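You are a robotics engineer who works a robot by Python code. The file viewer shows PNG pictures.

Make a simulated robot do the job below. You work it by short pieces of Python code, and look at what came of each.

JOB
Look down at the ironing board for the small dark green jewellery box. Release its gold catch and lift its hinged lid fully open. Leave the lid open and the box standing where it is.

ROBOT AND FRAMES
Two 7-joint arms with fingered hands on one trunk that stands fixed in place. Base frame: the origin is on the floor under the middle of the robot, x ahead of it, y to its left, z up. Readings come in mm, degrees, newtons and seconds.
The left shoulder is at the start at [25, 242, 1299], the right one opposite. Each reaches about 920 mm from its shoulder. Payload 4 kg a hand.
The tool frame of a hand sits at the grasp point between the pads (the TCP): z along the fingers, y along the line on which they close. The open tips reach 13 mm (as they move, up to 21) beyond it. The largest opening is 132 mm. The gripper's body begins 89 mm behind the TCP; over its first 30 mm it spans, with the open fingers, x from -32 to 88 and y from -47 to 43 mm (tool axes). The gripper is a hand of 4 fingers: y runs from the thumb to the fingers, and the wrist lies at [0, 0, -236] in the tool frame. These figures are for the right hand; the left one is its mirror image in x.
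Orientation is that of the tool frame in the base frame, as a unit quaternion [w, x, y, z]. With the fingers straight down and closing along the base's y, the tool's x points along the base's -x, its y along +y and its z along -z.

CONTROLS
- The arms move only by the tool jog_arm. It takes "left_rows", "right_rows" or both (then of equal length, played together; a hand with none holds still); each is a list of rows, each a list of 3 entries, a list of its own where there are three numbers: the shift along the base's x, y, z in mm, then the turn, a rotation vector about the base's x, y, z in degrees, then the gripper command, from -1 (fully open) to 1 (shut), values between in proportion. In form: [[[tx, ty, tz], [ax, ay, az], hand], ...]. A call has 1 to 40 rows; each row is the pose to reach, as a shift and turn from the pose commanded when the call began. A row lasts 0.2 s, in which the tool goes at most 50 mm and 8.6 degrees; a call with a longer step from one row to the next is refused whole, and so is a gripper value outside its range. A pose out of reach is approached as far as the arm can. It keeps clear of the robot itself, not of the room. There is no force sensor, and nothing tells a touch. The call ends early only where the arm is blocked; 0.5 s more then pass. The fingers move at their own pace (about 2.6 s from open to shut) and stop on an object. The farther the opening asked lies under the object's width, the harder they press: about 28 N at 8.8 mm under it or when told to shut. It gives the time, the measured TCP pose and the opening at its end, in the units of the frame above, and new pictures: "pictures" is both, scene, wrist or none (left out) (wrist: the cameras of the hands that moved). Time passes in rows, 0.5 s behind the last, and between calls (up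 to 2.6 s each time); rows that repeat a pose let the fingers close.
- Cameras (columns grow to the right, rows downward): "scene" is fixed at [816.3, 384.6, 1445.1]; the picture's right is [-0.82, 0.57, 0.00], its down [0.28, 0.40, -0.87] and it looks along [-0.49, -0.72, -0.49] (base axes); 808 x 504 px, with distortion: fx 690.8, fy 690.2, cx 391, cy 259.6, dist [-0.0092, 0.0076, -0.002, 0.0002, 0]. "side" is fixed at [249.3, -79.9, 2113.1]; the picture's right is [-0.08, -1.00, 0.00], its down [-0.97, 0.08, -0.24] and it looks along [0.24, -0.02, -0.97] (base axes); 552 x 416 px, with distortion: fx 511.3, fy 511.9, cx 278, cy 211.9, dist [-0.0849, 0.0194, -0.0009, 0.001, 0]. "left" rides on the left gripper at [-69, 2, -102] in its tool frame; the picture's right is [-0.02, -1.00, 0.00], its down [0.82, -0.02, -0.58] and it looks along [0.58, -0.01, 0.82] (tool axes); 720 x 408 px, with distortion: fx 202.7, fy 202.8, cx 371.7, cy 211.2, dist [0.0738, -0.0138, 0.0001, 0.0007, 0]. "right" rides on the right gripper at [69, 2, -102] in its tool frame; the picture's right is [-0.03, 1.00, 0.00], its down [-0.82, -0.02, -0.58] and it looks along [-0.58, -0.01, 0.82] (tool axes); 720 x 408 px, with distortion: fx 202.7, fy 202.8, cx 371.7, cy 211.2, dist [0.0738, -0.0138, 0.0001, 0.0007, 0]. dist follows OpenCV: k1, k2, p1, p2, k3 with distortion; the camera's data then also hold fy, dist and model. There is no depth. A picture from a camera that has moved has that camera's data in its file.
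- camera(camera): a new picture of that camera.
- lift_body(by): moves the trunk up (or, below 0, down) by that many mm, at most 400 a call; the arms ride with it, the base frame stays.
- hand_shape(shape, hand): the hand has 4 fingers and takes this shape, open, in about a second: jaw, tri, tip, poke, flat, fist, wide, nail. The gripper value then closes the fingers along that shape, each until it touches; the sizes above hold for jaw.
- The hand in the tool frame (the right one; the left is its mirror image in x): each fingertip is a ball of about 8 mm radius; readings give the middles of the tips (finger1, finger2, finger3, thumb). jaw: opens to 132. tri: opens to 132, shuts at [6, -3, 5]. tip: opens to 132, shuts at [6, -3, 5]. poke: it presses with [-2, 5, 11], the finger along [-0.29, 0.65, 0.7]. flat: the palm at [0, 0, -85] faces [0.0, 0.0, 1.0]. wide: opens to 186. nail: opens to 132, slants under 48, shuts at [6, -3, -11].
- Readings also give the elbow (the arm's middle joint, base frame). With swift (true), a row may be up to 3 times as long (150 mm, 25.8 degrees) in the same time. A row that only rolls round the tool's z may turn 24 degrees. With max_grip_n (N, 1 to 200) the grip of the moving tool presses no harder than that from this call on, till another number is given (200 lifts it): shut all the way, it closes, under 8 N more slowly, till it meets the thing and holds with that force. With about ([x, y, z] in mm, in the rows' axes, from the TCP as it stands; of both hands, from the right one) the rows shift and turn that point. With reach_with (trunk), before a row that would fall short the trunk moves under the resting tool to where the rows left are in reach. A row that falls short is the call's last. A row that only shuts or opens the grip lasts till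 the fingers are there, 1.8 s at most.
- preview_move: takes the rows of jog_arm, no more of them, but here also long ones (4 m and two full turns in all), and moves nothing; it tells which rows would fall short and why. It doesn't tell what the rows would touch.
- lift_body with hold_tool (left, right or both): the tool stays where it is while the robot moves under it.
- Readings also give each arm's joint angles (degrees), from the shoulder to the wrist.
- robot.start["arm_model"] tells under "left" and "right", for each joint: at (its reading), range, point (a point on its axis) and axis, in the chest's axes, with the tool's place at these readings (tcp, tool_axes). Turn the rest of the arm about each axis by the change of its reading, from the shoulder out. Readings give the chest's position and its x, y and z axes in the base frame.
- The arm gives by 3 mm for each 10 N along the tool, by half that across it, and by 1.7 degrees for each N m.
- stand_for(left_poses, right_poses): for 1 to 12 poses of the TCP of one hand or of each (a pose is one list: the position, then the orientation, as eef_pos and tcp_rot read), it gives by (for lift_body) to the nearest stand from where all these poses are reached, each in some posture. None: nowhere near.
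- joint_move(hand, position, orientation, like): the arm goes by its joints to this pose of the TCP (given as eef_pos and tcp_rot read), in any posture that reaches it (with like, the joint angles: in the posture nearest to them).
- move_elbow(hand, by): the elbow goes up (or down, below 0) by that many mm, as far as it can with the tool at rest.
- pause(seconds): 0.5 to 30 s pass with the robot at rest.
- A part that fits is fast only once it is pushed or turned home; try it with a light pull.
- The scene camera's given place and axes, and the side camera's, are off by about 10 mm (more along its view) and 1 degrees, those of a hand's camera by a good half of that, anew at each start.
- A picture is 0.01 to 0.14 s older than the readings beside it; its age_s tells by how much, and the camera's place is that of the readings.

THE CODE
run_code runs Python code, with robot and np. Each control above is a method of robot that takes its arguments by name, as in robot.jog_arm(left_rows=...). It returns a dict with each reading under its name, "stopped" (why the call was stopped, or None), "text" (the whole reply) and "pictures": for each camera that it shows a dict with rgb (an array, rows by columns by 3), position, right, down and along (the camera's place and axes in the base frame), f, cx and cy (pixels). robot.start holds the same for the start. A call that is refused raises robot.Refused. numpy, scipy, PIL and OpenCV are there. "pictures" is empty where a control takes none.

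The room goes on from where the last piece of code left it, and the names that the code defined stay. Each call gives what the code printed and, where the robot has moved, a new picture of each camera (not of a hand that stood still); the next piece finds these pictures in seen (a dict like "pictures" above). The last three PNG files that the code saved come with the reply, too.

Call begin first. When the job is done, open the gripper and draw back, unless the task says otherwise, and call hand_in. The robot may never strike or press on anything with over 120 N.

Request:
begin()

```text
The code runs in /workdir/runs/start0.
clock: 0.0
left_eef_pos: [466.6, 65.9, 1242.0]
left_tcp_rot: [0.0, 0.0, 1.0, 0.001]
left_gripper_width: 131.7
left_shape: jaw
left_fingertips: [[-18.0, 74.1, 4.7], [18.1, 74.1, 5.5], [18.2, -74.0, 4.7], [-18.6, -73.9, 5.0]]
left_joint angles: [101.6, 22.9, -73.9, 94.1, -78.4, 109.1, -15.4]
left_elbow: [357.0, 351.6, 1368.8]
right_eef_pos: [482.9, -262.2, 1248.1]
right_tcp_rot: [-0.001, 0.0, 1.0, 0.0]
right_gripper_width: 131.9
right_shape: jaw
right_fingertips: [[17.7, 74.4, 4.9], [-17.6, 74.4, 5.0], [-18.1, -73.4, 5.0], [18.3, -74.7, 5.5]]
right_joint angles: [98.3, 46.9, -69.0, 97.6, -80.9, 115.2, 143.8]
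right_elbow: [284.3, -481.8, 1341.9]
trunk travel left (down, up): [-525.0, 230.0]
chest position: [7.2, 0.3, 1299.0]
chest axes: [[0.9998, -0.0002, -0.0213], [0.0002, 1.0, 0.0], [0.0213, 0.0, 0.9998]]
at 0 s; pictures: scene, right, left, side
```

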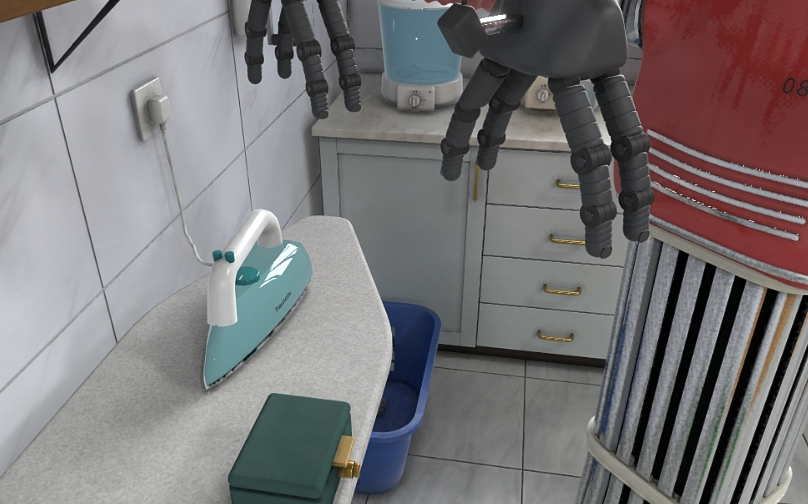

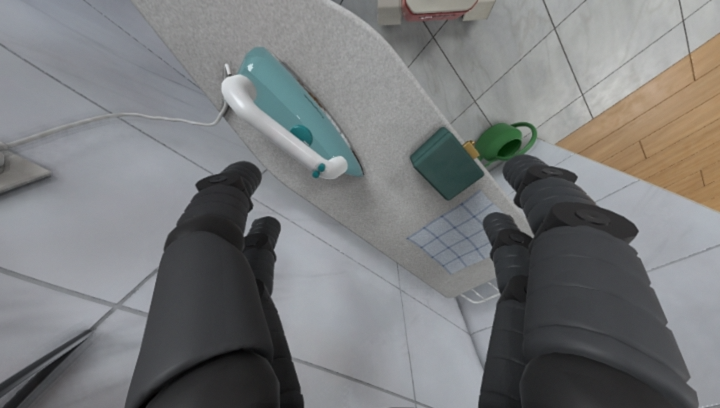

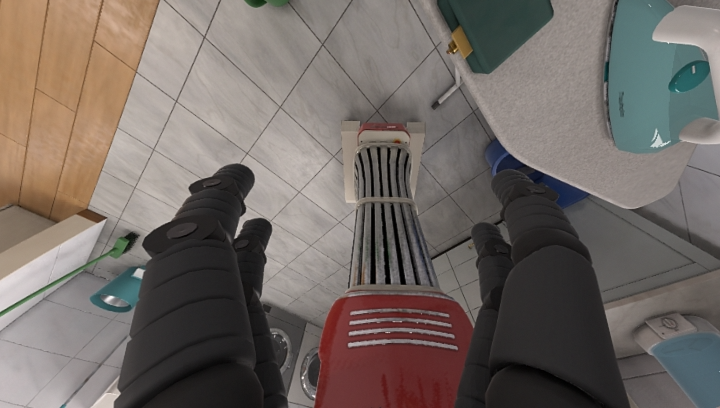

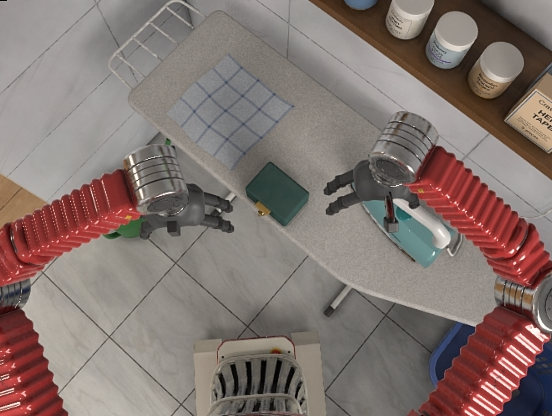

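```python
import cv2, json
from PIL import Image
st=robot.start
print(st.keys())
P=st['pictures']
for k,v in P.items():
    print(k,{a:(b if a!='rgb' else b.shape) for a,b in v.items()})
print(st['arm_model'])
def crop(p,x0,y0,x1,y1,s,name):
    im=Image.fromarray(p['rgb'][y0:y1,x0:x1]).resize(((x1-x0)*s,(y1-y0)*s),Image.BICUBIC); im.save(name)
crop(P['scene'],210,374,390,504,6,'a.png')
crop(P['side'],230,150,330,240,9,'b.png')
crop(P['left'],420,0,570,100,7,'c.png')
```

```text
dict_keys(['stopped', 'text', 'clock', 'left_eef_pos', 'left_tcp_rot', 'left_gripper_width', 'left_shape', 'left_fingertips', 'left_joint angles', 'left_elbow', 'right_eef_pos', 'right_tcp_rot', 'right_gripper_width', 'right_shape', 'right_fingertips', 'right_joint angles', 'right_elbow', 'trunk travel left (down, up)', 'chest position', 'chest axes', 'pictures', 'arm_model'])
scene {'position': array([ 816.3,  384.6, 1445.1]), 'right': array([-0.8241,  0.5664,  0.    ]), 'down': array([ 0.2775,  0.4038, -0.8718]), 'along': array([-0.4938, -0.7184, -0.4899]), 'f': 690.8, 'cx': 391.0, 'cy': 259.6, 'fy': 690.2, 'dist': array([-0.0092,  0.0076, -0.002 ,  0.0002,  0.    ]), 'model': 'radial', 'age_s': 0.023, 'rgb': (504, 808, 3)}
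right {'position': array([ 415.4, -260.4, 1350.3]), 'right': array([ 2.530e-02,  9.997e-01, -5.000e-04]), 'down': array([ 0.8165, -0.0203,  0.577 ]), 'along': array([ 0.5768, -0.015 , -0.8167]), 'f': 202.7, 'cx': 371.7, 'cy': 211.2, 'fy': 202.8, 'dist': array([ 0.0738, -0.0138,  0.0001,  0.0007,  0.    ]), 'model': 'radial', 'age_s': 0.027, 'rgb': (408, 720, 3)}
left {'position': array([ 536. ,   68.5, 1345. ]), 'right': array([ 2.400e-02, -9.997e-01,  2.000e-04]), 'down': array([-0.8162, -0.0194,  0.5775]), 'along': array([-0.5774, -0.0141, -0.8164]), 'f': 202.7, 'cx': 371.7, 'cy': 211.2, 'fy': 202.8, 'dist': array([ 0.0738, -0.0138,  0.0001,  0.0007,  0.    ]), 'model': 'radial', 'age_s': 0.017, 'rgb': (408, 720, 3)}
side {'position': array([ 249.3,  -79.9, 2113.1]), 'right': array([-0.0809, -0.9967,  0.    ]), 'down': array([-0.9663,  0.0784, -0.245 ]), 'along': array([ 0.2442, -0.0198, -0.9695]), 'f': 511.3, 'cx': 278.0, 'cy': 211.9, 'fy': 511.9, 'dist': array([-0.0849,  0.0194, -0.0009,  0.001 ,  0.    ]), 'model': 'radial', 'age_s': 0.04, 'rgb': (416, 552, 3)}
{'left': {'at': [101.56, 22.88, -73.86, 94.13, -78.37, 109.14, -15.42], 'range': [[-66.0, 170.0], [-23.0, 147.0], [-147.0, 147.0], [2.0, 144.0], [-164.0, 164.0], [-115.0, 115.0], [-172.0, 172.0]], 'point': [[18.8, 170.5, 1.5], [18.8, 242.4, 1.5], [114.5, 283.7, 21.2], [347.4, 352.6, 77.8], [401.4, 267.5, 119.1], [455.5, 65.3, 193.0], [456.7, 65.3, 138.0]], 'axis': [[0.0, -1.0, 0.0], [-0.2014, 0.0, 0.9795], [-0.9025, -0.3888, -0.1855], [0.2993, -0.2561, -0.9192], [-0.244, 0.9107, -0.3332], [0.9638, 0.2657, 0.0204], [-0.0212, 0.0001, 0.9998]], 'slides': [False, False, False, False, False, False, False], 'tcp': [460.6, 65.3, -43.3], 'tool_axes': [[-0.9998, 0.0002, -0.0212], [0.0002, 1.0, -0.0001], [0.0212, -0.0001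, -0.9998]]}, 'right': {'at': [98.35, 46.88, -68.97, 97.64, -80.86, 115.21, 143.76], 'range': [[-66.0, 170.0], [-23.0, 147.0], [-147.0, 147.0], [2.0, 144.0], [-164.0, 164.0], [-115.0, 115.0], [-172.0, 172.0]], 'point': [[18.8, -170.4, 1.5], [18.8, -242.4, 1.5], [90.5, -319.8, 12.1], [277.1, -480.8, 50.8], [355.2, -424.3, 101.4], [472.0, -262.4, 198.5], [473.2, -262.4, 143.5]], 'axis': [[0.0, -1.0, 0.0], [0.1461, 0.0, -0.9893], [0.6762, -0.7299, 0.0999], [-0.3955, -0.2453, 0.8851], [0.5262, 0.7294, 0.4373], [-0.8061, 0.5916, -0.0167], [0.021, 0.0003, -0.9998]], 'slides': [False, False, False, False, False, False, False], 'tcp': [477.0, -262.3, -37.8], 'tool_axes': [[-0.9998, 0.0005, -0.021], [0.0005, 1.0, 0.0003], [0.021, 0.0003, -0.9998]]}}
at 0 s; pictures: a.png, b.png, c.png
```

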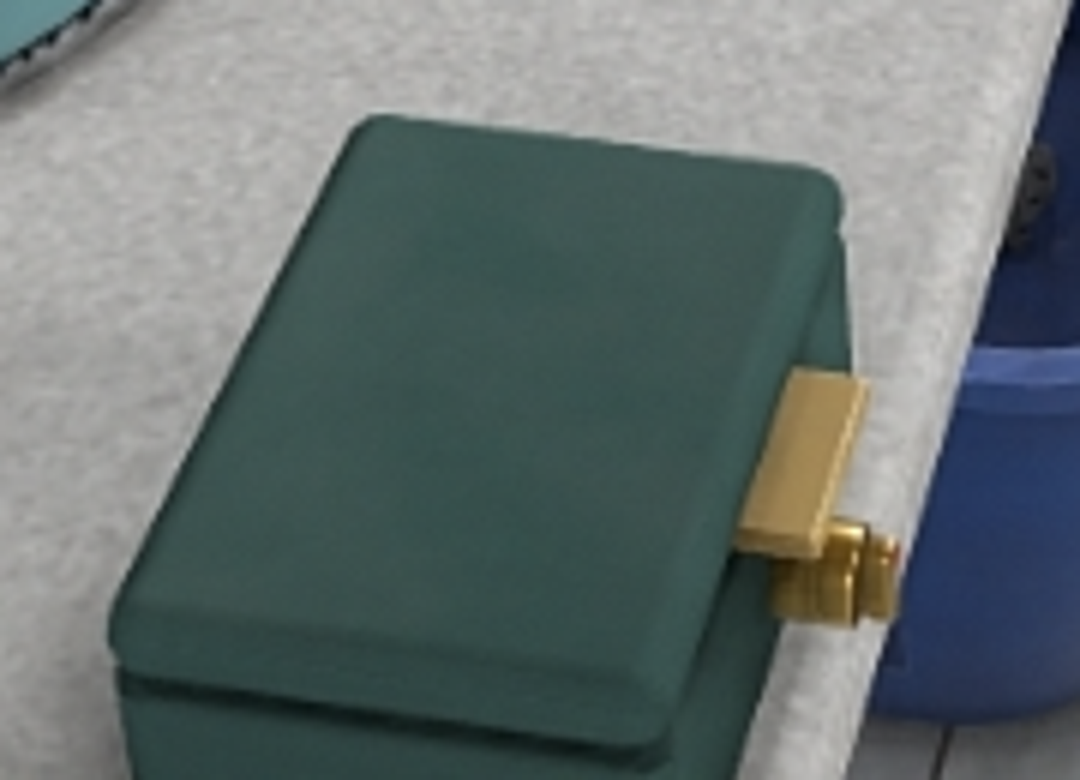

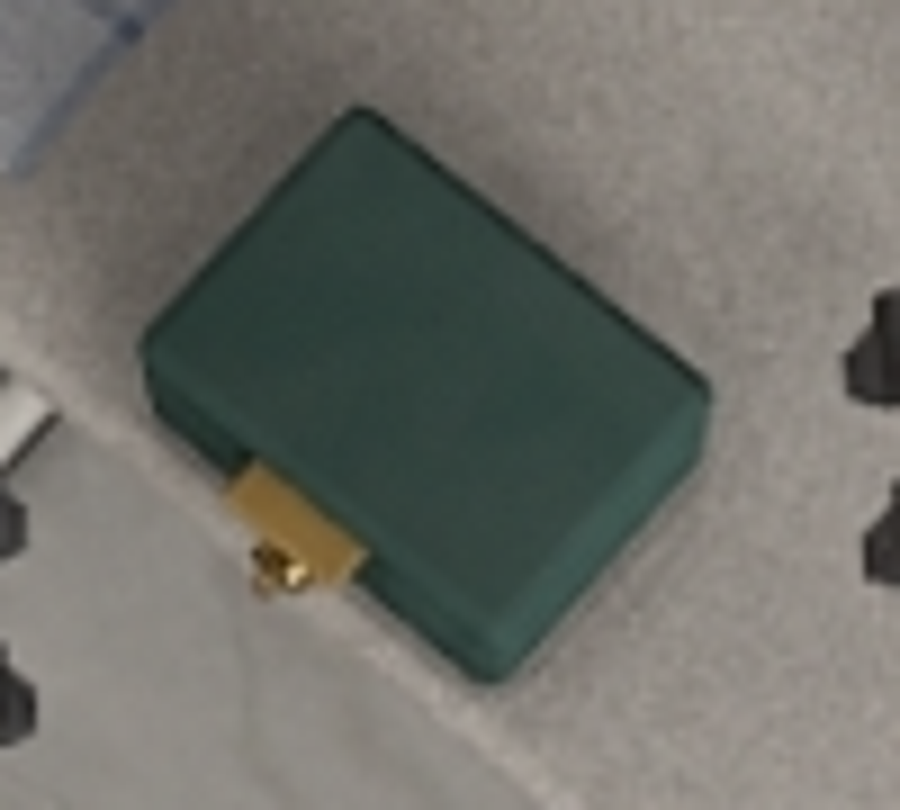

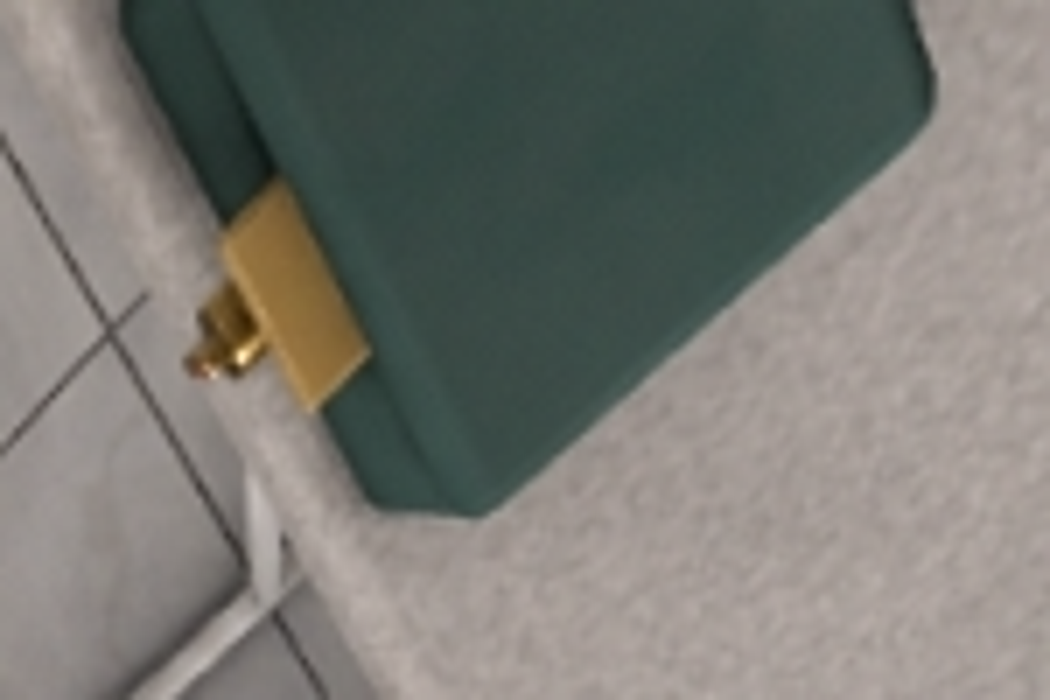

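```python
from scipy.spatial.transform import Rotation as R
from scipy.optimize import least_squares
np.set_printoptions(precision=2,suppress=True)
def K(p): return np.array([[p['f'],0,p['cx']],[0,p.get('fy',p['f']),p['cy']],[0,0,1.]])
def ray(p,u,v):
    x=cv2.undistortPoints(np.array([[[u,v]]],float),K(p),np.array(p['dist']))[0,0]
    # refine
    f=lambda x: cv2.projectPoints(np.array([[x[0],x[1],1.]]),np.zeros(3),np.zeros(3),K(p),np.array(p['dist']))[0].ravel()-[u,v]
    x=least_squares(f,x).x
    d=x[0]*p['right']+x[1]*p['down']+p['along']; return np.array(p['position'],float),d/np.linalg.norm(d)
def proj(p,X):
    X=np.atleast_2d(np.array(X,float))-p['position']
    c=np.stack([X@p['right'],X@p['down'],X@p['along']],1)
    return cv2.projectPoints(c,np.zeros(3),np.zeros(3),K(p),np.array(p['dist']))[0].reshape(-1,2)
def tri(obs):
    A=np.zeros((3,3));b=np.zeros(3);rs=[]
    for p,u,v in obs:
        o,d=ray(p,u,v);M=np.eye(3)-np.outer(d,d);A+=M;b+=M@o;rs.append((o,M))
    X=np.linalg.solve(A,b)
    return X,[round(float(np.linalg.norm(M@(X-o))),1) for o,M in rs]
def onz(p,u,v,z):
    o,d=ray(p,u,v);return o+d*(z-o[2])/d[2]
sc=lambda x,y:(P['scene'],210+(x+.5)/6-.5,374+(y+.5)/6-.5)
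sd=lambda x,y:(P['side'],230+(x+.5)/9-.5,150+(y+.5)/9-.5)
lf=lambda x,y:(P['left'],420+(x+.5)/7-.5,(y+.5)/7-.5)
print('tab outer R',tri([sc(868,380),sd(335,592),lf(312,410)]))
print('tab inner R',tri([sc(793,370),sd(368,553),lf(370,352)]))
print('tab outer L',tri([sc(820,543),sd(225,497),lf(222,240)]))
print('tab inner L',tri([sc(738,532),sd(256,460),lf(280,178)]))
print('knob tip',tri([sc(897,550),sd(262,592),lf(203,372)]))
print('corner back R',tri([sc(368,117),sd(708,390),lf(932,90)]))
print('corner front R',tri([sc(825,175),sd(490,625),lf(485,505)]))
print('corner back L',tri([sc(120,610),sd(358,110)]))
print('corner front L',tri([sc(660,700),sd(148,345)]))
crop(P['right'],400,110,500,210,8,'c.png')
```

```text
tab outer R (array([542.82, -77.9 , 930.73]), [1.8, 2.2, 0.6])
tab inner R (array([552.57, -87.31, 931.  ]), [1.6, 2.1, 0.6])
tab outer L (array([570.39, -50.01, 931.44]), [1.1, 1.5, 0.8])
tab inner L (array([580.02, -59.3 , 931.65]), [1.6, 1.8, 0.5])
knob tip (array([549.73, -58.07, 910.38]), [2.1, 2.4, 1.0])
corner back R (array([ 588.78, -180.2 ,  939.84]), [1.2, 3.1, 2.5])
corner front R (array([ 527.02, -117.68,  941.46]), [1.6, 1.5, 0.6])
corner back L (array([673.37, -94.02, 939.28]), [1.9, 1.9])
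corner front L (array([611.22, -32.23, 936.84]), [0.2, 0.2])
at 0 s; pictures: c.png
```

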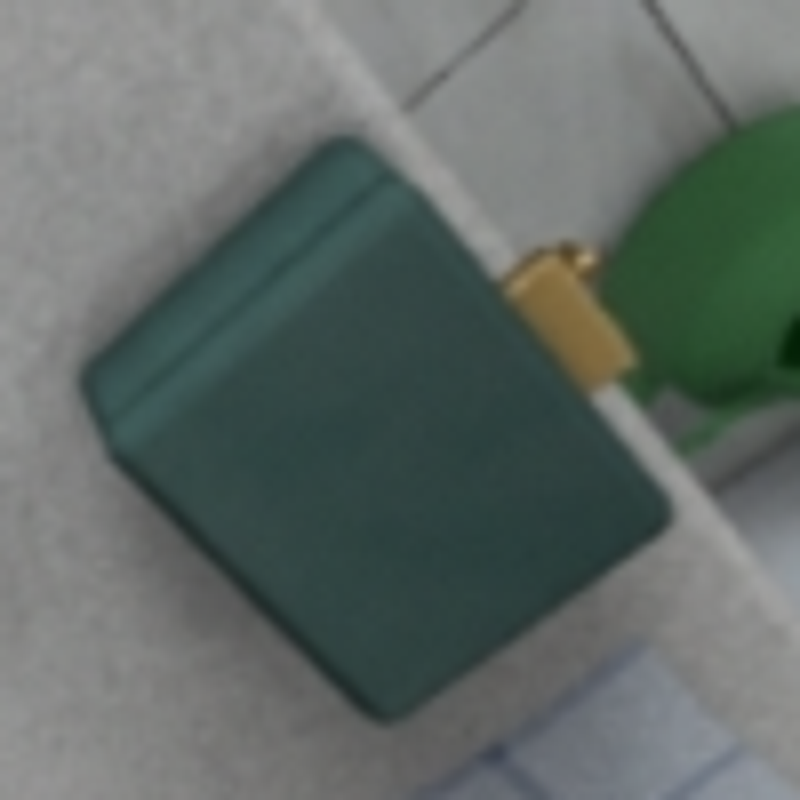

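```python
def q2R(q): return R.from_quat([q[1],q[2],q[3],q[0]])
def R2q(r):
    q=r.as_quat(); return [float(q[3]),float(q[0]),float(q[1]),float(q[2])]
last=st
CMD={h:(np.array(st[h+'_eef_pos'],float),q2R(st[h+'_tcp_rot'])) for h in('left','right')}
G={'left':-1.,'right':-1.}
def meas(h,r=None):
    r=r or last
    return np.array(r[h+'_eef_pos'],float),q2R(r[h+'_tcp_rot'])
def show(r):
    print('t',r['clock'],'stopped',r['stopped'])
    for h in('left','right'):
        if h+'_eef_pos' in r:
            p,q=meas(h,r)
            print(h,p,'err',p-CMD[h][0],np.degrees((q*CMD[h][1].inv()).as_rotvec()),'w',r[h+'_gripper_width'],'J',r[h+'_joint angles'],'elb',r[h+'_elbow'])
def mkrows(h,wps,step=30,ang=7):
    p0,r0=CMD[h];pa,ra=p0,r0;rows=[]
    for w in wps:
        pb=np.array(w[0],float);rb=w[1] if w[1] is not None else ra;g=w[2] if len(w)>2 else G[h]
        rv=(rb*ra.inv()).as_rotvec()
        n=max(1,int(np.ceil(max(np.linalg.norm(pb-pa)/step,np.degrees(np.linalg.norm(rv))/ang))))
        for i in range(1,n+1):
            t=i/n;p=pa+(pb-pa)*t;r=R.from_rotvec(rv*t)*ra
            rows.append([(p-p0).tolist(),np.degrees((r*r0.inv()).as_rotvec()).tolist(),float(g)])
        pa,ra=pb,rb
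    return rows,(pa,ra),g
def go(h,wps,step=30,ang=7,**kw):
    global last
    rows,end,g=mkrows(h,wps,step,ang)
    assert len(rows)<=40,len(rows)
    r=robot.jog_arm(**{h+'_rows':rows},**kw)
    last=r;CMD[h]=end;G[h]=g
    show(r)
    if r['stopped']: print(r['text']); CMD[h]=meas(h)
    return r
def prev(h,wps,step=40,ang=8):
    rows,end,g=mkrows(h,wps,step,ang)
    r=robot.preview_move(**{h+'_rows':rows});print(len(rows),r['text'])
def frame(z,y):
    z=np.array(z,float);z/=np.linalg.norm(z);y=np.array(y,float);y-=z*(y@z);y/=np.linalg.norm(y)
    return R.from_matrix(np.stack([np.cross(y,z),y,z],1))
U=np.array([.7071,.7071,0]);N=np.array([-.7071,.7071,0]);Z=np.array([0,0,1.])
C=np.array([550,-58,905.])
Rh=frame(-N,U)
prev('left',[(C+N*110+Z*150,frame(-N-Z,U)),(C+N*80,Rh)])
for roll in(-90,0,90):
    rr=R.from_rotvec(-N*np.radians(roll))*Rh
    print(roll,robot.stand_for(left_poses=[list(map(float,C))+R2q(rr)])['text'])
```

```text
14 every row is in reach
left fingertips at the last pose, as now bent (base frame): [[549.0, 47.0, 926.0], [549.0, 47.0, 890.0], [444.0, -58.0, 889.0], [444.0, -58.0, 925.0]]
-90 by: 0.0
0 by: 0.0
90 by: 0.0
at 0 s; pictures: scene, side
```

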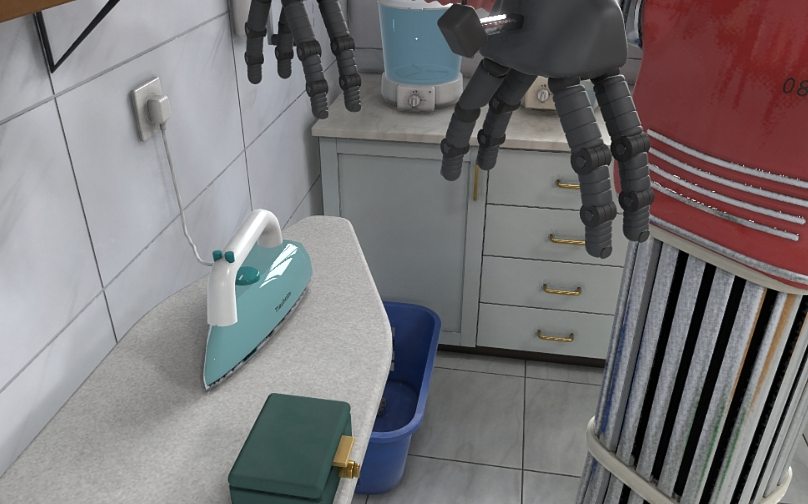

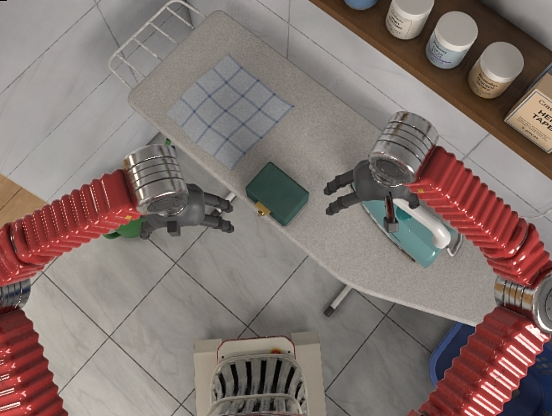

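```python
r=go('left',[(C+N*110+Z*150,frame(-N-Z,U)),(C+N*80,Rh)],pictures='wrist')
L1=r['pictures']['left']
def cropat(p,X,hw,hh,s,name):
    u,v=proj(p,X)[0];H,W=p['rgb'].shape[:2]
    x0=int(np.clip(u-hw,0,W-2*hw));y0=int(np.clip(v-hh,0,H-2*hh))
    crop(p,x0,y0,x0+2*hw,y0+2*hh,s,name);print(name,'x0,y0,s',x0,y0,s)
    return lambda x,y:(p,x0+(x+.5)/s-.5,y0+(y+.5)/s-.5)
l1=cropat(L1,C,80,60,7,'a.png')
```

```text
t 4.6 stopped None
left [494.8  -3.4 907.4] err [ 1.37 -1.97  2.4 ] [ 0.36  0.03 -0.23] w 131.7 J [9.0, 26.8, -46.7, 96.7, -159.7, -7.1, -86.5] elb [92.0, 383.2, 980.3]
right [ 482.7 -262.2 1247.8] err [-0.2  0.  -0.3] [0. 0. 0.] w 131.9 J [98.5, 46.9, -69.3, 97.6, -80.7, 115.0, 143.7] elb [283.5, -482.6, 1345.0]
a.png x0,y0,s 293 101 7
at 5 s; pictures: scene, left, side, a.png
```

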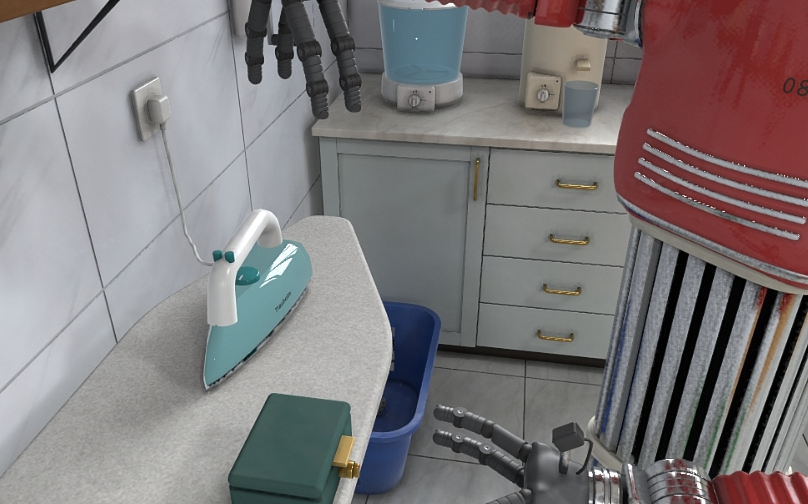

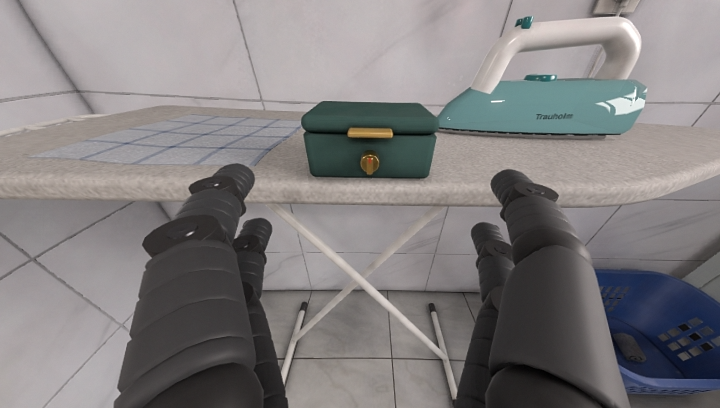

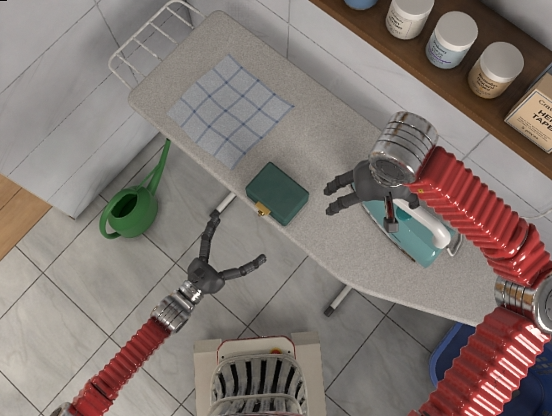

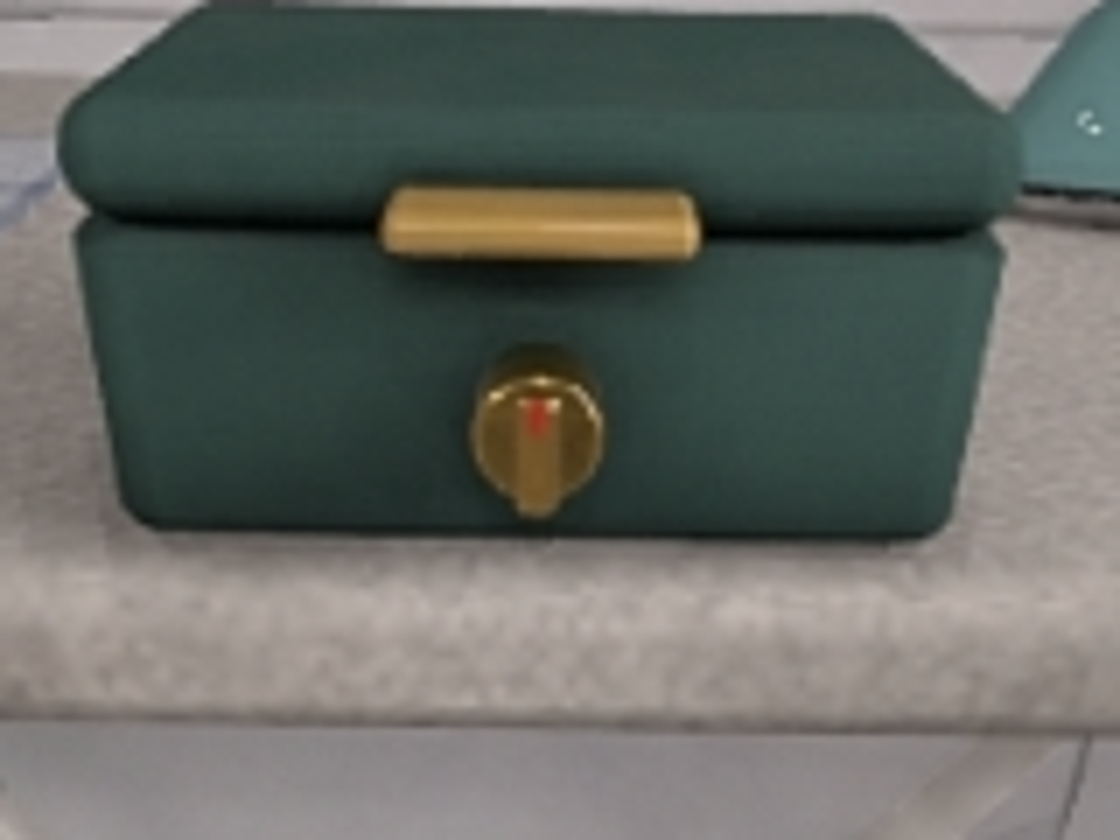

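```python
r=robot.hand_shape(shape='tip',hand='left');last=r;print(r['left_fingertips'])
r=go('left',[(C+N*80,Rh,0.4)]*3,pictures='wrist');print(r['left_fingertips'])
r=go('left',[(C+N*40,Rh,0.4)]*3,pictures='wrist');print(r['left_fingertips'])
L2=r['pictures']['left']
l2=cropat(L2,C,60,45,9,'a.png')
```

```text
[[-18.0, 74.1, 4.7], [18.1, 74.1, 5.5], [18.2, -74.0, 4.7], [-18.6, -73.9, 5.0]]
t 8.1 stopped None
left [495.1  -3.1 907.1] err [ 1.67 -1.67  2.1 ] [ 0.29  0.06 -0.15] w 40.2 J [9.1, 26.8, -46.7, 96.6, -159.7, -7.1, -86.4] elb [92.0, 383.2, 980.3]
right [ 482.8 -262.  1247.8] err [-0.1  0.2 -0.3] [0. 0. 0.] w 131.9 J [98.5, 46.9, -69.3, 97.6, -80.8, 115.0, 143.7] elb [283.5, -482.6, 1345.0]
[[-18.0, 28.0, 5.8], [18.3, 28.9, 5.4], [17.6, -27.9, 4.9], [-17.9, -28.1, 4.9]]
t 9.1 stopped None
left [522.7 -29.  908.2] err [0.98 0.72 3.2 ] [ 0.33 -0.05 -0.26] w 40.2 J [14.4, 22.8, -49.5, 90.9, -153.3, -6.9, -91.9] elb [123.3, 357.4, 978.0]
right [ 482.5 -262.1 1247.9] err [-0.4  0.1 -0.2] [0. 0. 0.] w 131.9 J [98.5, 47.0, -69.3, 97.7, -80.8, 115.0, 143.7] elb [283.5, -482.6, 1345.0]
[[-18.0, 28.0, 5.8], [18.3, 28.9, 5.4], [17.6, -27.9, 4.9], [-17.9, -28.1, 4.9]]
a.png x0,y0,s 313 135 9
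at 9 s; pictures: scene, left, side, a.png
```

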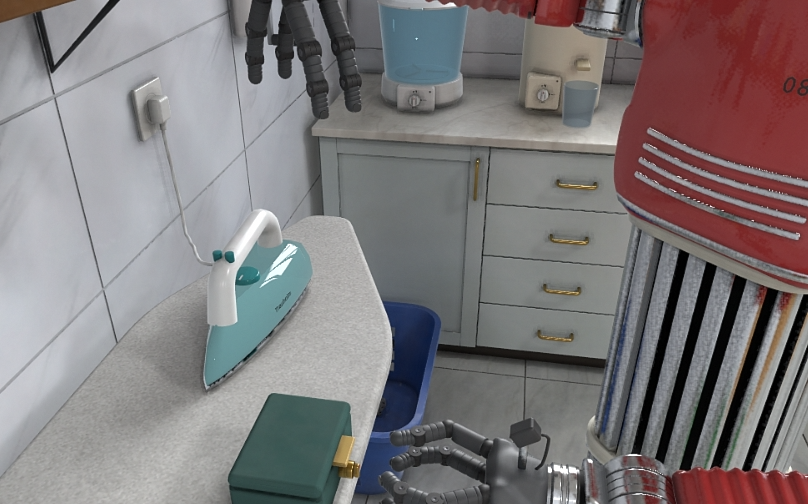

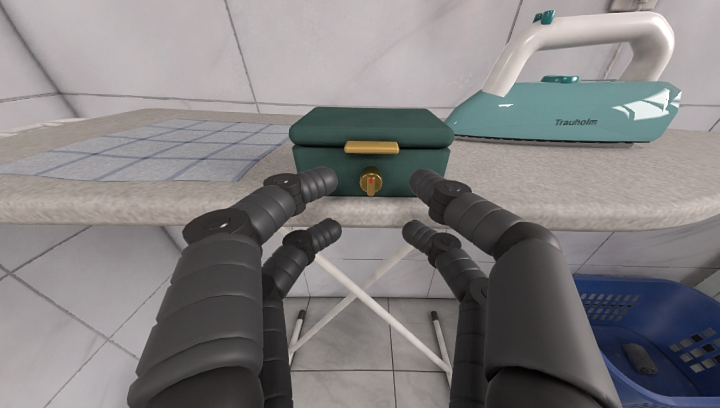

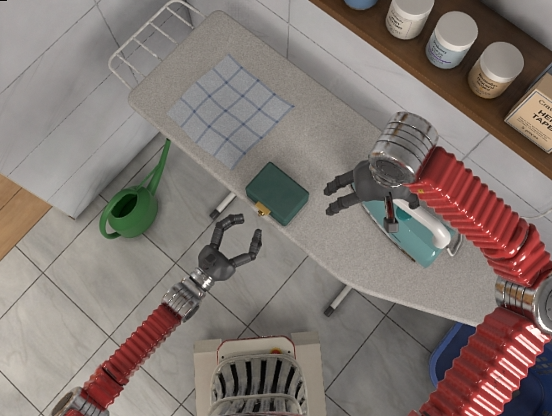

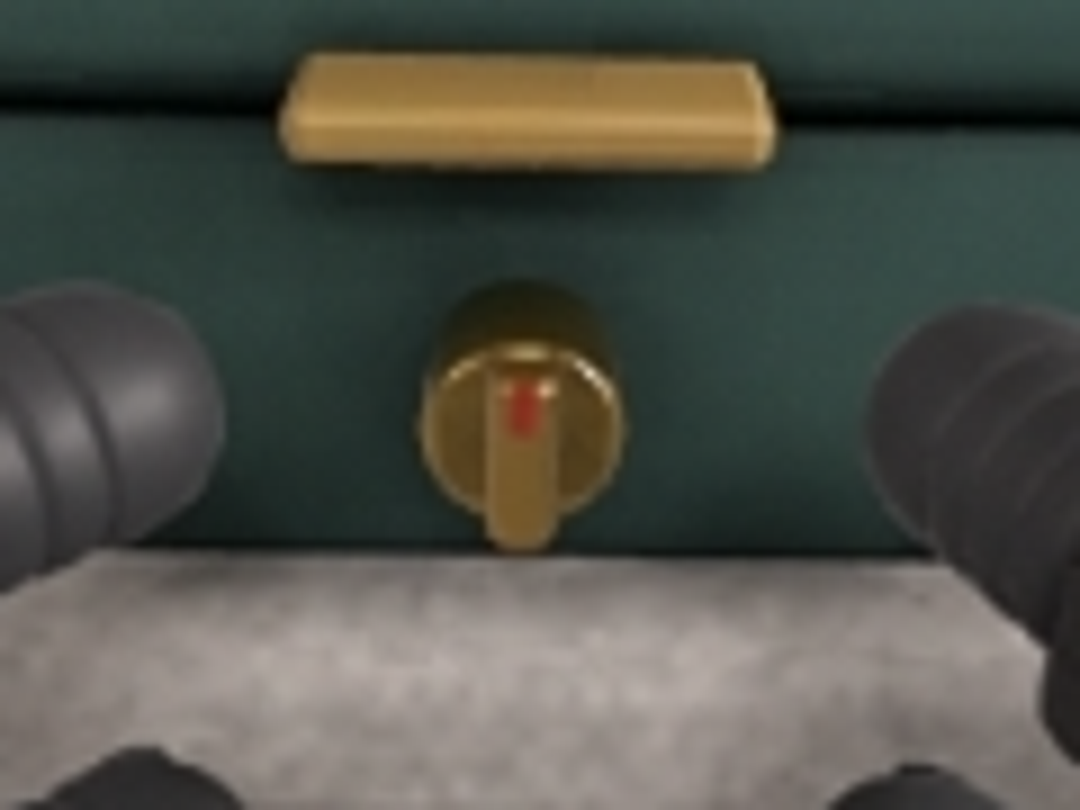

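```python
for g in (0.6,0.7,0.8,0.9,1.0):
    r=go('left',[(C+N*40,Rh,g)]*3,pictures='wrist');print(g,r['left_fingertips'])
    if g==0.8: Image.fromarray(r['pictures']['left']['rgb']).save('b.png')
print(r['text'])
```

```text
t 10.2 stopped None
left [522.9 -28.7 908. ] err [1.18 1.02 3.  ] [ 0.29  0.06 -0.15] w 25.3 J [14.4, 22.8, -49.4, 91.0, -153.3, -6.8, -91.9] elb [123.6, 358.2, 980.0]
right [ 482.9 -262.1 1247.8] err [ 0.   0.1 -0.3] [0. 0. 0.] w 131.9 J [98.5, 46.9, -69.3, 97.7, -80.8, 115.0, 143.7] elb [283.5, -482.6, 1345.0]
0.6 [[-17.7, 21.0, 4.9], [17.3, 20.9, 4.5], [18.0, -20.8, 4.3], [-18.4, -21.2, 5.1]]
t 11.2 stopped None
left [522.9 -28.7 908. ] err [1.18 1.02 3.  ] [ 0.36  0.03 -0.23] w 20.2 J [14.4, 22.8, -49.4, 91.0, -153.3, -6.8, -91.9] elb [123.6, 358.2, 980.0]
right [ 482.8 -262.  1247.8] err [-0.1  0.2 -0.3] [0. 0. 0.] w 131.9 J [98.5, 46.9, -69.3, 97.7, -80.8, 115.0, 143.7] elb [283.5, -482.6, 1345.0]
0.7 [[-18.2, 16.5, 5.1], [17.3, 17.3, 4.2], [18.3, -17.3, 4.7], [-17.9, -17.8, 5.4]]
t 12.4 stopped None
left [522.9 -28.7 908. ] err [1.18 1.02 3.  ] [ 0.36  0.03 -0.23] w 13.6 J [14.4, 22.8, -49.4, 91.0, -153.3, -6.8, -91.9] elb [123.6, 358.2, 980.0]
right [ 482.8 -262.1 1247.8] err [-0.1  0.1 -0.3] [0. 0. 0.] w 131.9 J [98.5, 46.9, -69.3, 97.7, -80.8, 115.0, 143.7] elb [283.5, -482.6, 1345.0]
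0.8 [[-17.8, 14.1, 4.8], [18.2, 14.3, 5.1], [18.2, -14.2, 5.1], [-17.3, -14.2, 4.7]]
t 13.7 stopped None
left [522.9 -28.6 908. ] err [1.18 1.12 3.  ] [ 0.36  0.03 -0.23] w 5.4 J [14.4, 22.8, -49.4, 91.0, -153.3, -6.8, -91.9] elb [123.6, 358.2, 980.0]
right [ 482.8 -262.  1247.8] err [-0.1  0.2 -0.3] [0. 0. 0.] w 131.9 J [98.5, 46.9, -69.3, 97.7, -80.8, 115.0, 143.7] elb [283.5, -482.6, 1345.0]
0.9 [[-18.2, 9.6, 5.1], [18.3, 9.6, 4.9], [18.5, -10.3, 4.8], [-17.7, -10.9, 5.8]]
t 14.9 stopped None
left [522.9 -28.6 908. ] err [1.18 1.12 3.  ] [ 0.36  0.03 -0.23] w 0.0 J [14.4, 22.8, -49.4, 91.0, -153.3, -6.8, -91.9] elb [123.6, 358.2, 980.0]
right [ 482.9 -262.  1247.8] err [ 0.   0.2 -0.3] [0. 0. 0.] w 131.9 J [98.5, 46.9, -69.3, 97.7, -80.8, 115.0, 143.7] elb [283.5, -482.6, 1345.0]
1.0 [[-18.0, 4.7, 5.1], [17.3, 4.9, 5.0], [18.1, -4.8, 4.6], [-18.1, -4.0, 4.4]]
clock: 14.9
left_eef_pos: [522.9, -28.6, 908.0]
left_tcp_rot: [0.652, 0.274, 0.654, -0.27]
left_gripper_width: 0.0
left_shape: tip
left_fingertips: [[-18.0, 4.7, 5.1], [17.3, 4.9, 5.0], [18.1, -4.8, 4.6], [-18.1, -4.0, 4.4]]
left_joint angles: [14.4, 22.8, -49.4, 91.0, -153.3, -6.8, -91.9]
left_elbow: [123.6, 358.2, 980.0]
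right_eef_pos: [482.9, -262.0, 1247.8]
right_tcp_rot: [-0.001, 0.0, 1.0, 0.0]
right_gripper_width: 131.9
right_shape: jaw
right_fingertips: [[17.7, 74.4, 4.9], [-17.6, 74.4, 5.0], [-18.1, -73.4, 5.0], [18.3, -74.7, 5.5]]
right_joint angles: [98.5, 46.9, -69.3, 97.7, -80.8, 115.0, 143.7]
right_elbow: [283.5, -482.6, 1345.0]
left joints allow a turn about the tool's z of: [90.0, -300.0]
trunk travel left (down, up): [-525.0, 230.0]
chest position: [5.7, 0.4, 1298.7]
chest axes: [[0.9998, 0.0001, -0.021], [-0.0001, 1.0, 0.0], [0.021, 0.0, 0.9998]]
at 15 s; pictures: scene, left, side, b.png
```

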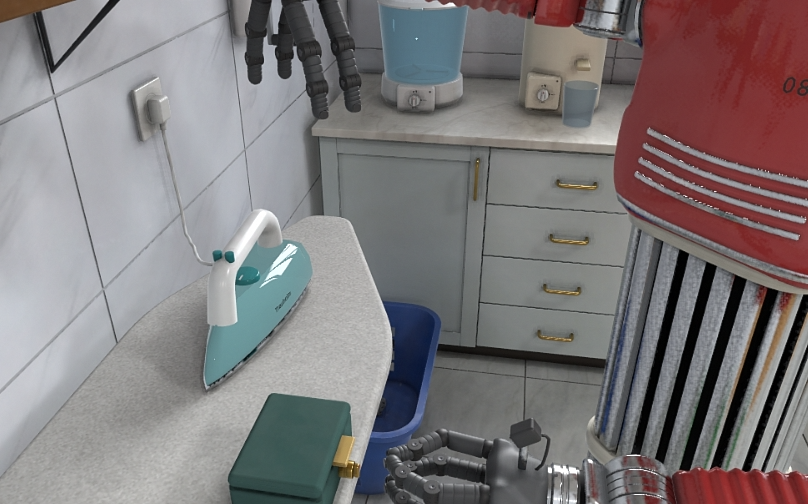

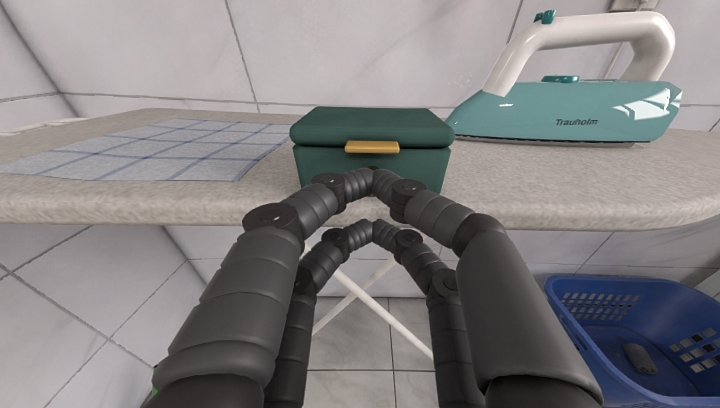

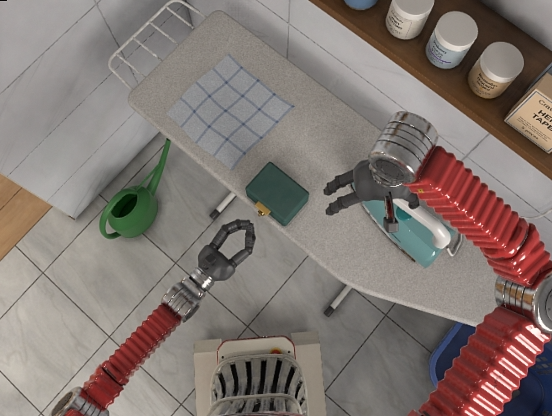

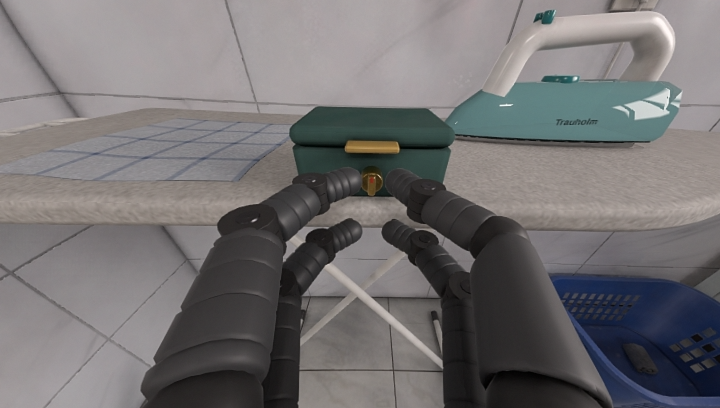

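```python
V=[]
def snap(h='left'):
    r=robot.pause(seconds=0.5)
    c=robot.camera(camera=h)
    p=c['pictures'][h];p['tcp']=meas(h,r);p['tips']=np.array(r[h+'_fingertips']);V.append(p);return p
def pitchR(th,yaw=0):
    t=np.radians(th);return R.from_rotvec(Z*np.radians(yaw))*frame(-N*np.cos(t)-Z*np.sin(t),U)
go('left',[(C+N*40,Rh,0.2)]*2);snap()
go('left',[(C+N*35+Z*35,pitchR(45))]);snap()
go('left',[(C+N*55+U*45+Z*15,pitchR(10,-35))]);snap()
go('left',[(C+N*70+Z*15,pitchR(10,0)),(C+N*55-U*45+Z*15,pitchR(10,30))]);snap()
go('left',[(C+N*60+Z*10,pitchR(10,0))])
cs=[None]+[cropat(V[i],C-N*10,60,45,9,f'v{i}.png') for i in (1,2,3)]
```

```text
t 16.3 stopped None
left [522.9 -28.6 908. ] err [1.18 1.12 3.  ] [ 0.36  0.03 -0.23] w 51.8 J [14.4, 22.8, -49.4, 91.0, -153.3, -6.8, -91.9] elb [123.6, 358.2, 980.0]
right [ 482.9 -262.  1247.8] err [ 0.   0.2 -0.3] [0. 0. 0.] w 131.9 J [98.5, 46.9, -69.3, 97.7, -80.8, 115.0, 143.7] elb [283.5, -482.6, 1345.0]
t 18.7 stopped None
left [525.8 -33.6 942. ] err [ 0.55 -0.35  2.  ] [ 0.06  0.13 -0.21] w 51.8 J [25.9, 12.7, -40.2, 107.1, -154.0, 71.5, -87.3] elb [191.4, 301.7, 992.1]
right [ 482.9 -262.1 1247.7] err [ 0.   0.1 -0.4] [0. 0. 0.] w 131.9 J [98.5, 46.9, -69.3, 97.6, -80.8, 115.0, 143.7] elb [283.5, -482.6, 1345.0]
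t 22.6 stopped None
left [543.2  12.3 922.1] err [ 0.27 -0.41  2.1 ] [ 0.06  0.23 -0.02] w 51.8 J [76.4, 29.1, -127.3, 73.3, -137.5, -44.5, -59.2] elb [331.2, 391.6, 1200.4]
right [ 483.2 -262.2 1247.6] err [ 0.3  0.  -0.5] [-0.    0.   -0.11] w 131.9 J [98.4, 47.0, -69.3, 97.7, -80.8, 115.0, 143.7] elb [283.5, -482.6, 1345.0]
t 25.8 stopped None
left [477.4 -49.7 922.7] err [-1.89  1.23  2.7 ] [ 0.05 -0.11 -0.09] w 51.8 J [47.4, 18.3, -103.8, 104.5, -40.3, -80.1, -169.6] elb [270.5, 325.1, 1053.9]
right [ 482.8 -262.  1247.8] err [-0.1  0.2 -0.3] [0. 0. 0.] w 131.9 J [98.5, 46.9, -69.3, 97.6, -80.8, 115.0, 143.7] elb [283.5, -482.6, 1345.0]
t 27.8 stopped None
left [505.8 -15.3 918.9] err [-1.77  0.27  3.9 ] [0.2  0.28 0.1 ] w 51.9 J [62.6, 34.4, -114.1, 103.1, -57.0, -41.6, -145.9] elb [287.9, 421.2, 1142.3]
right [ 483.  -262.2 1247.7] err [ 0.1  0.  -0.4] [-0.    0.   -0.11] w 131.9 J [98.4, 47.0, -69.3, 97.7, -80.8, 115.0, 143.7] elb [283.5, -482.6, 1345.0]
v1.png x0,y0,s 311 117 9
v2.png x0,y0,s 311 116 9
v3.png x0,y0,s 304 116 9
at 28 s; pictures: scene, left, side, v1.png, v2.png, v3.png
```

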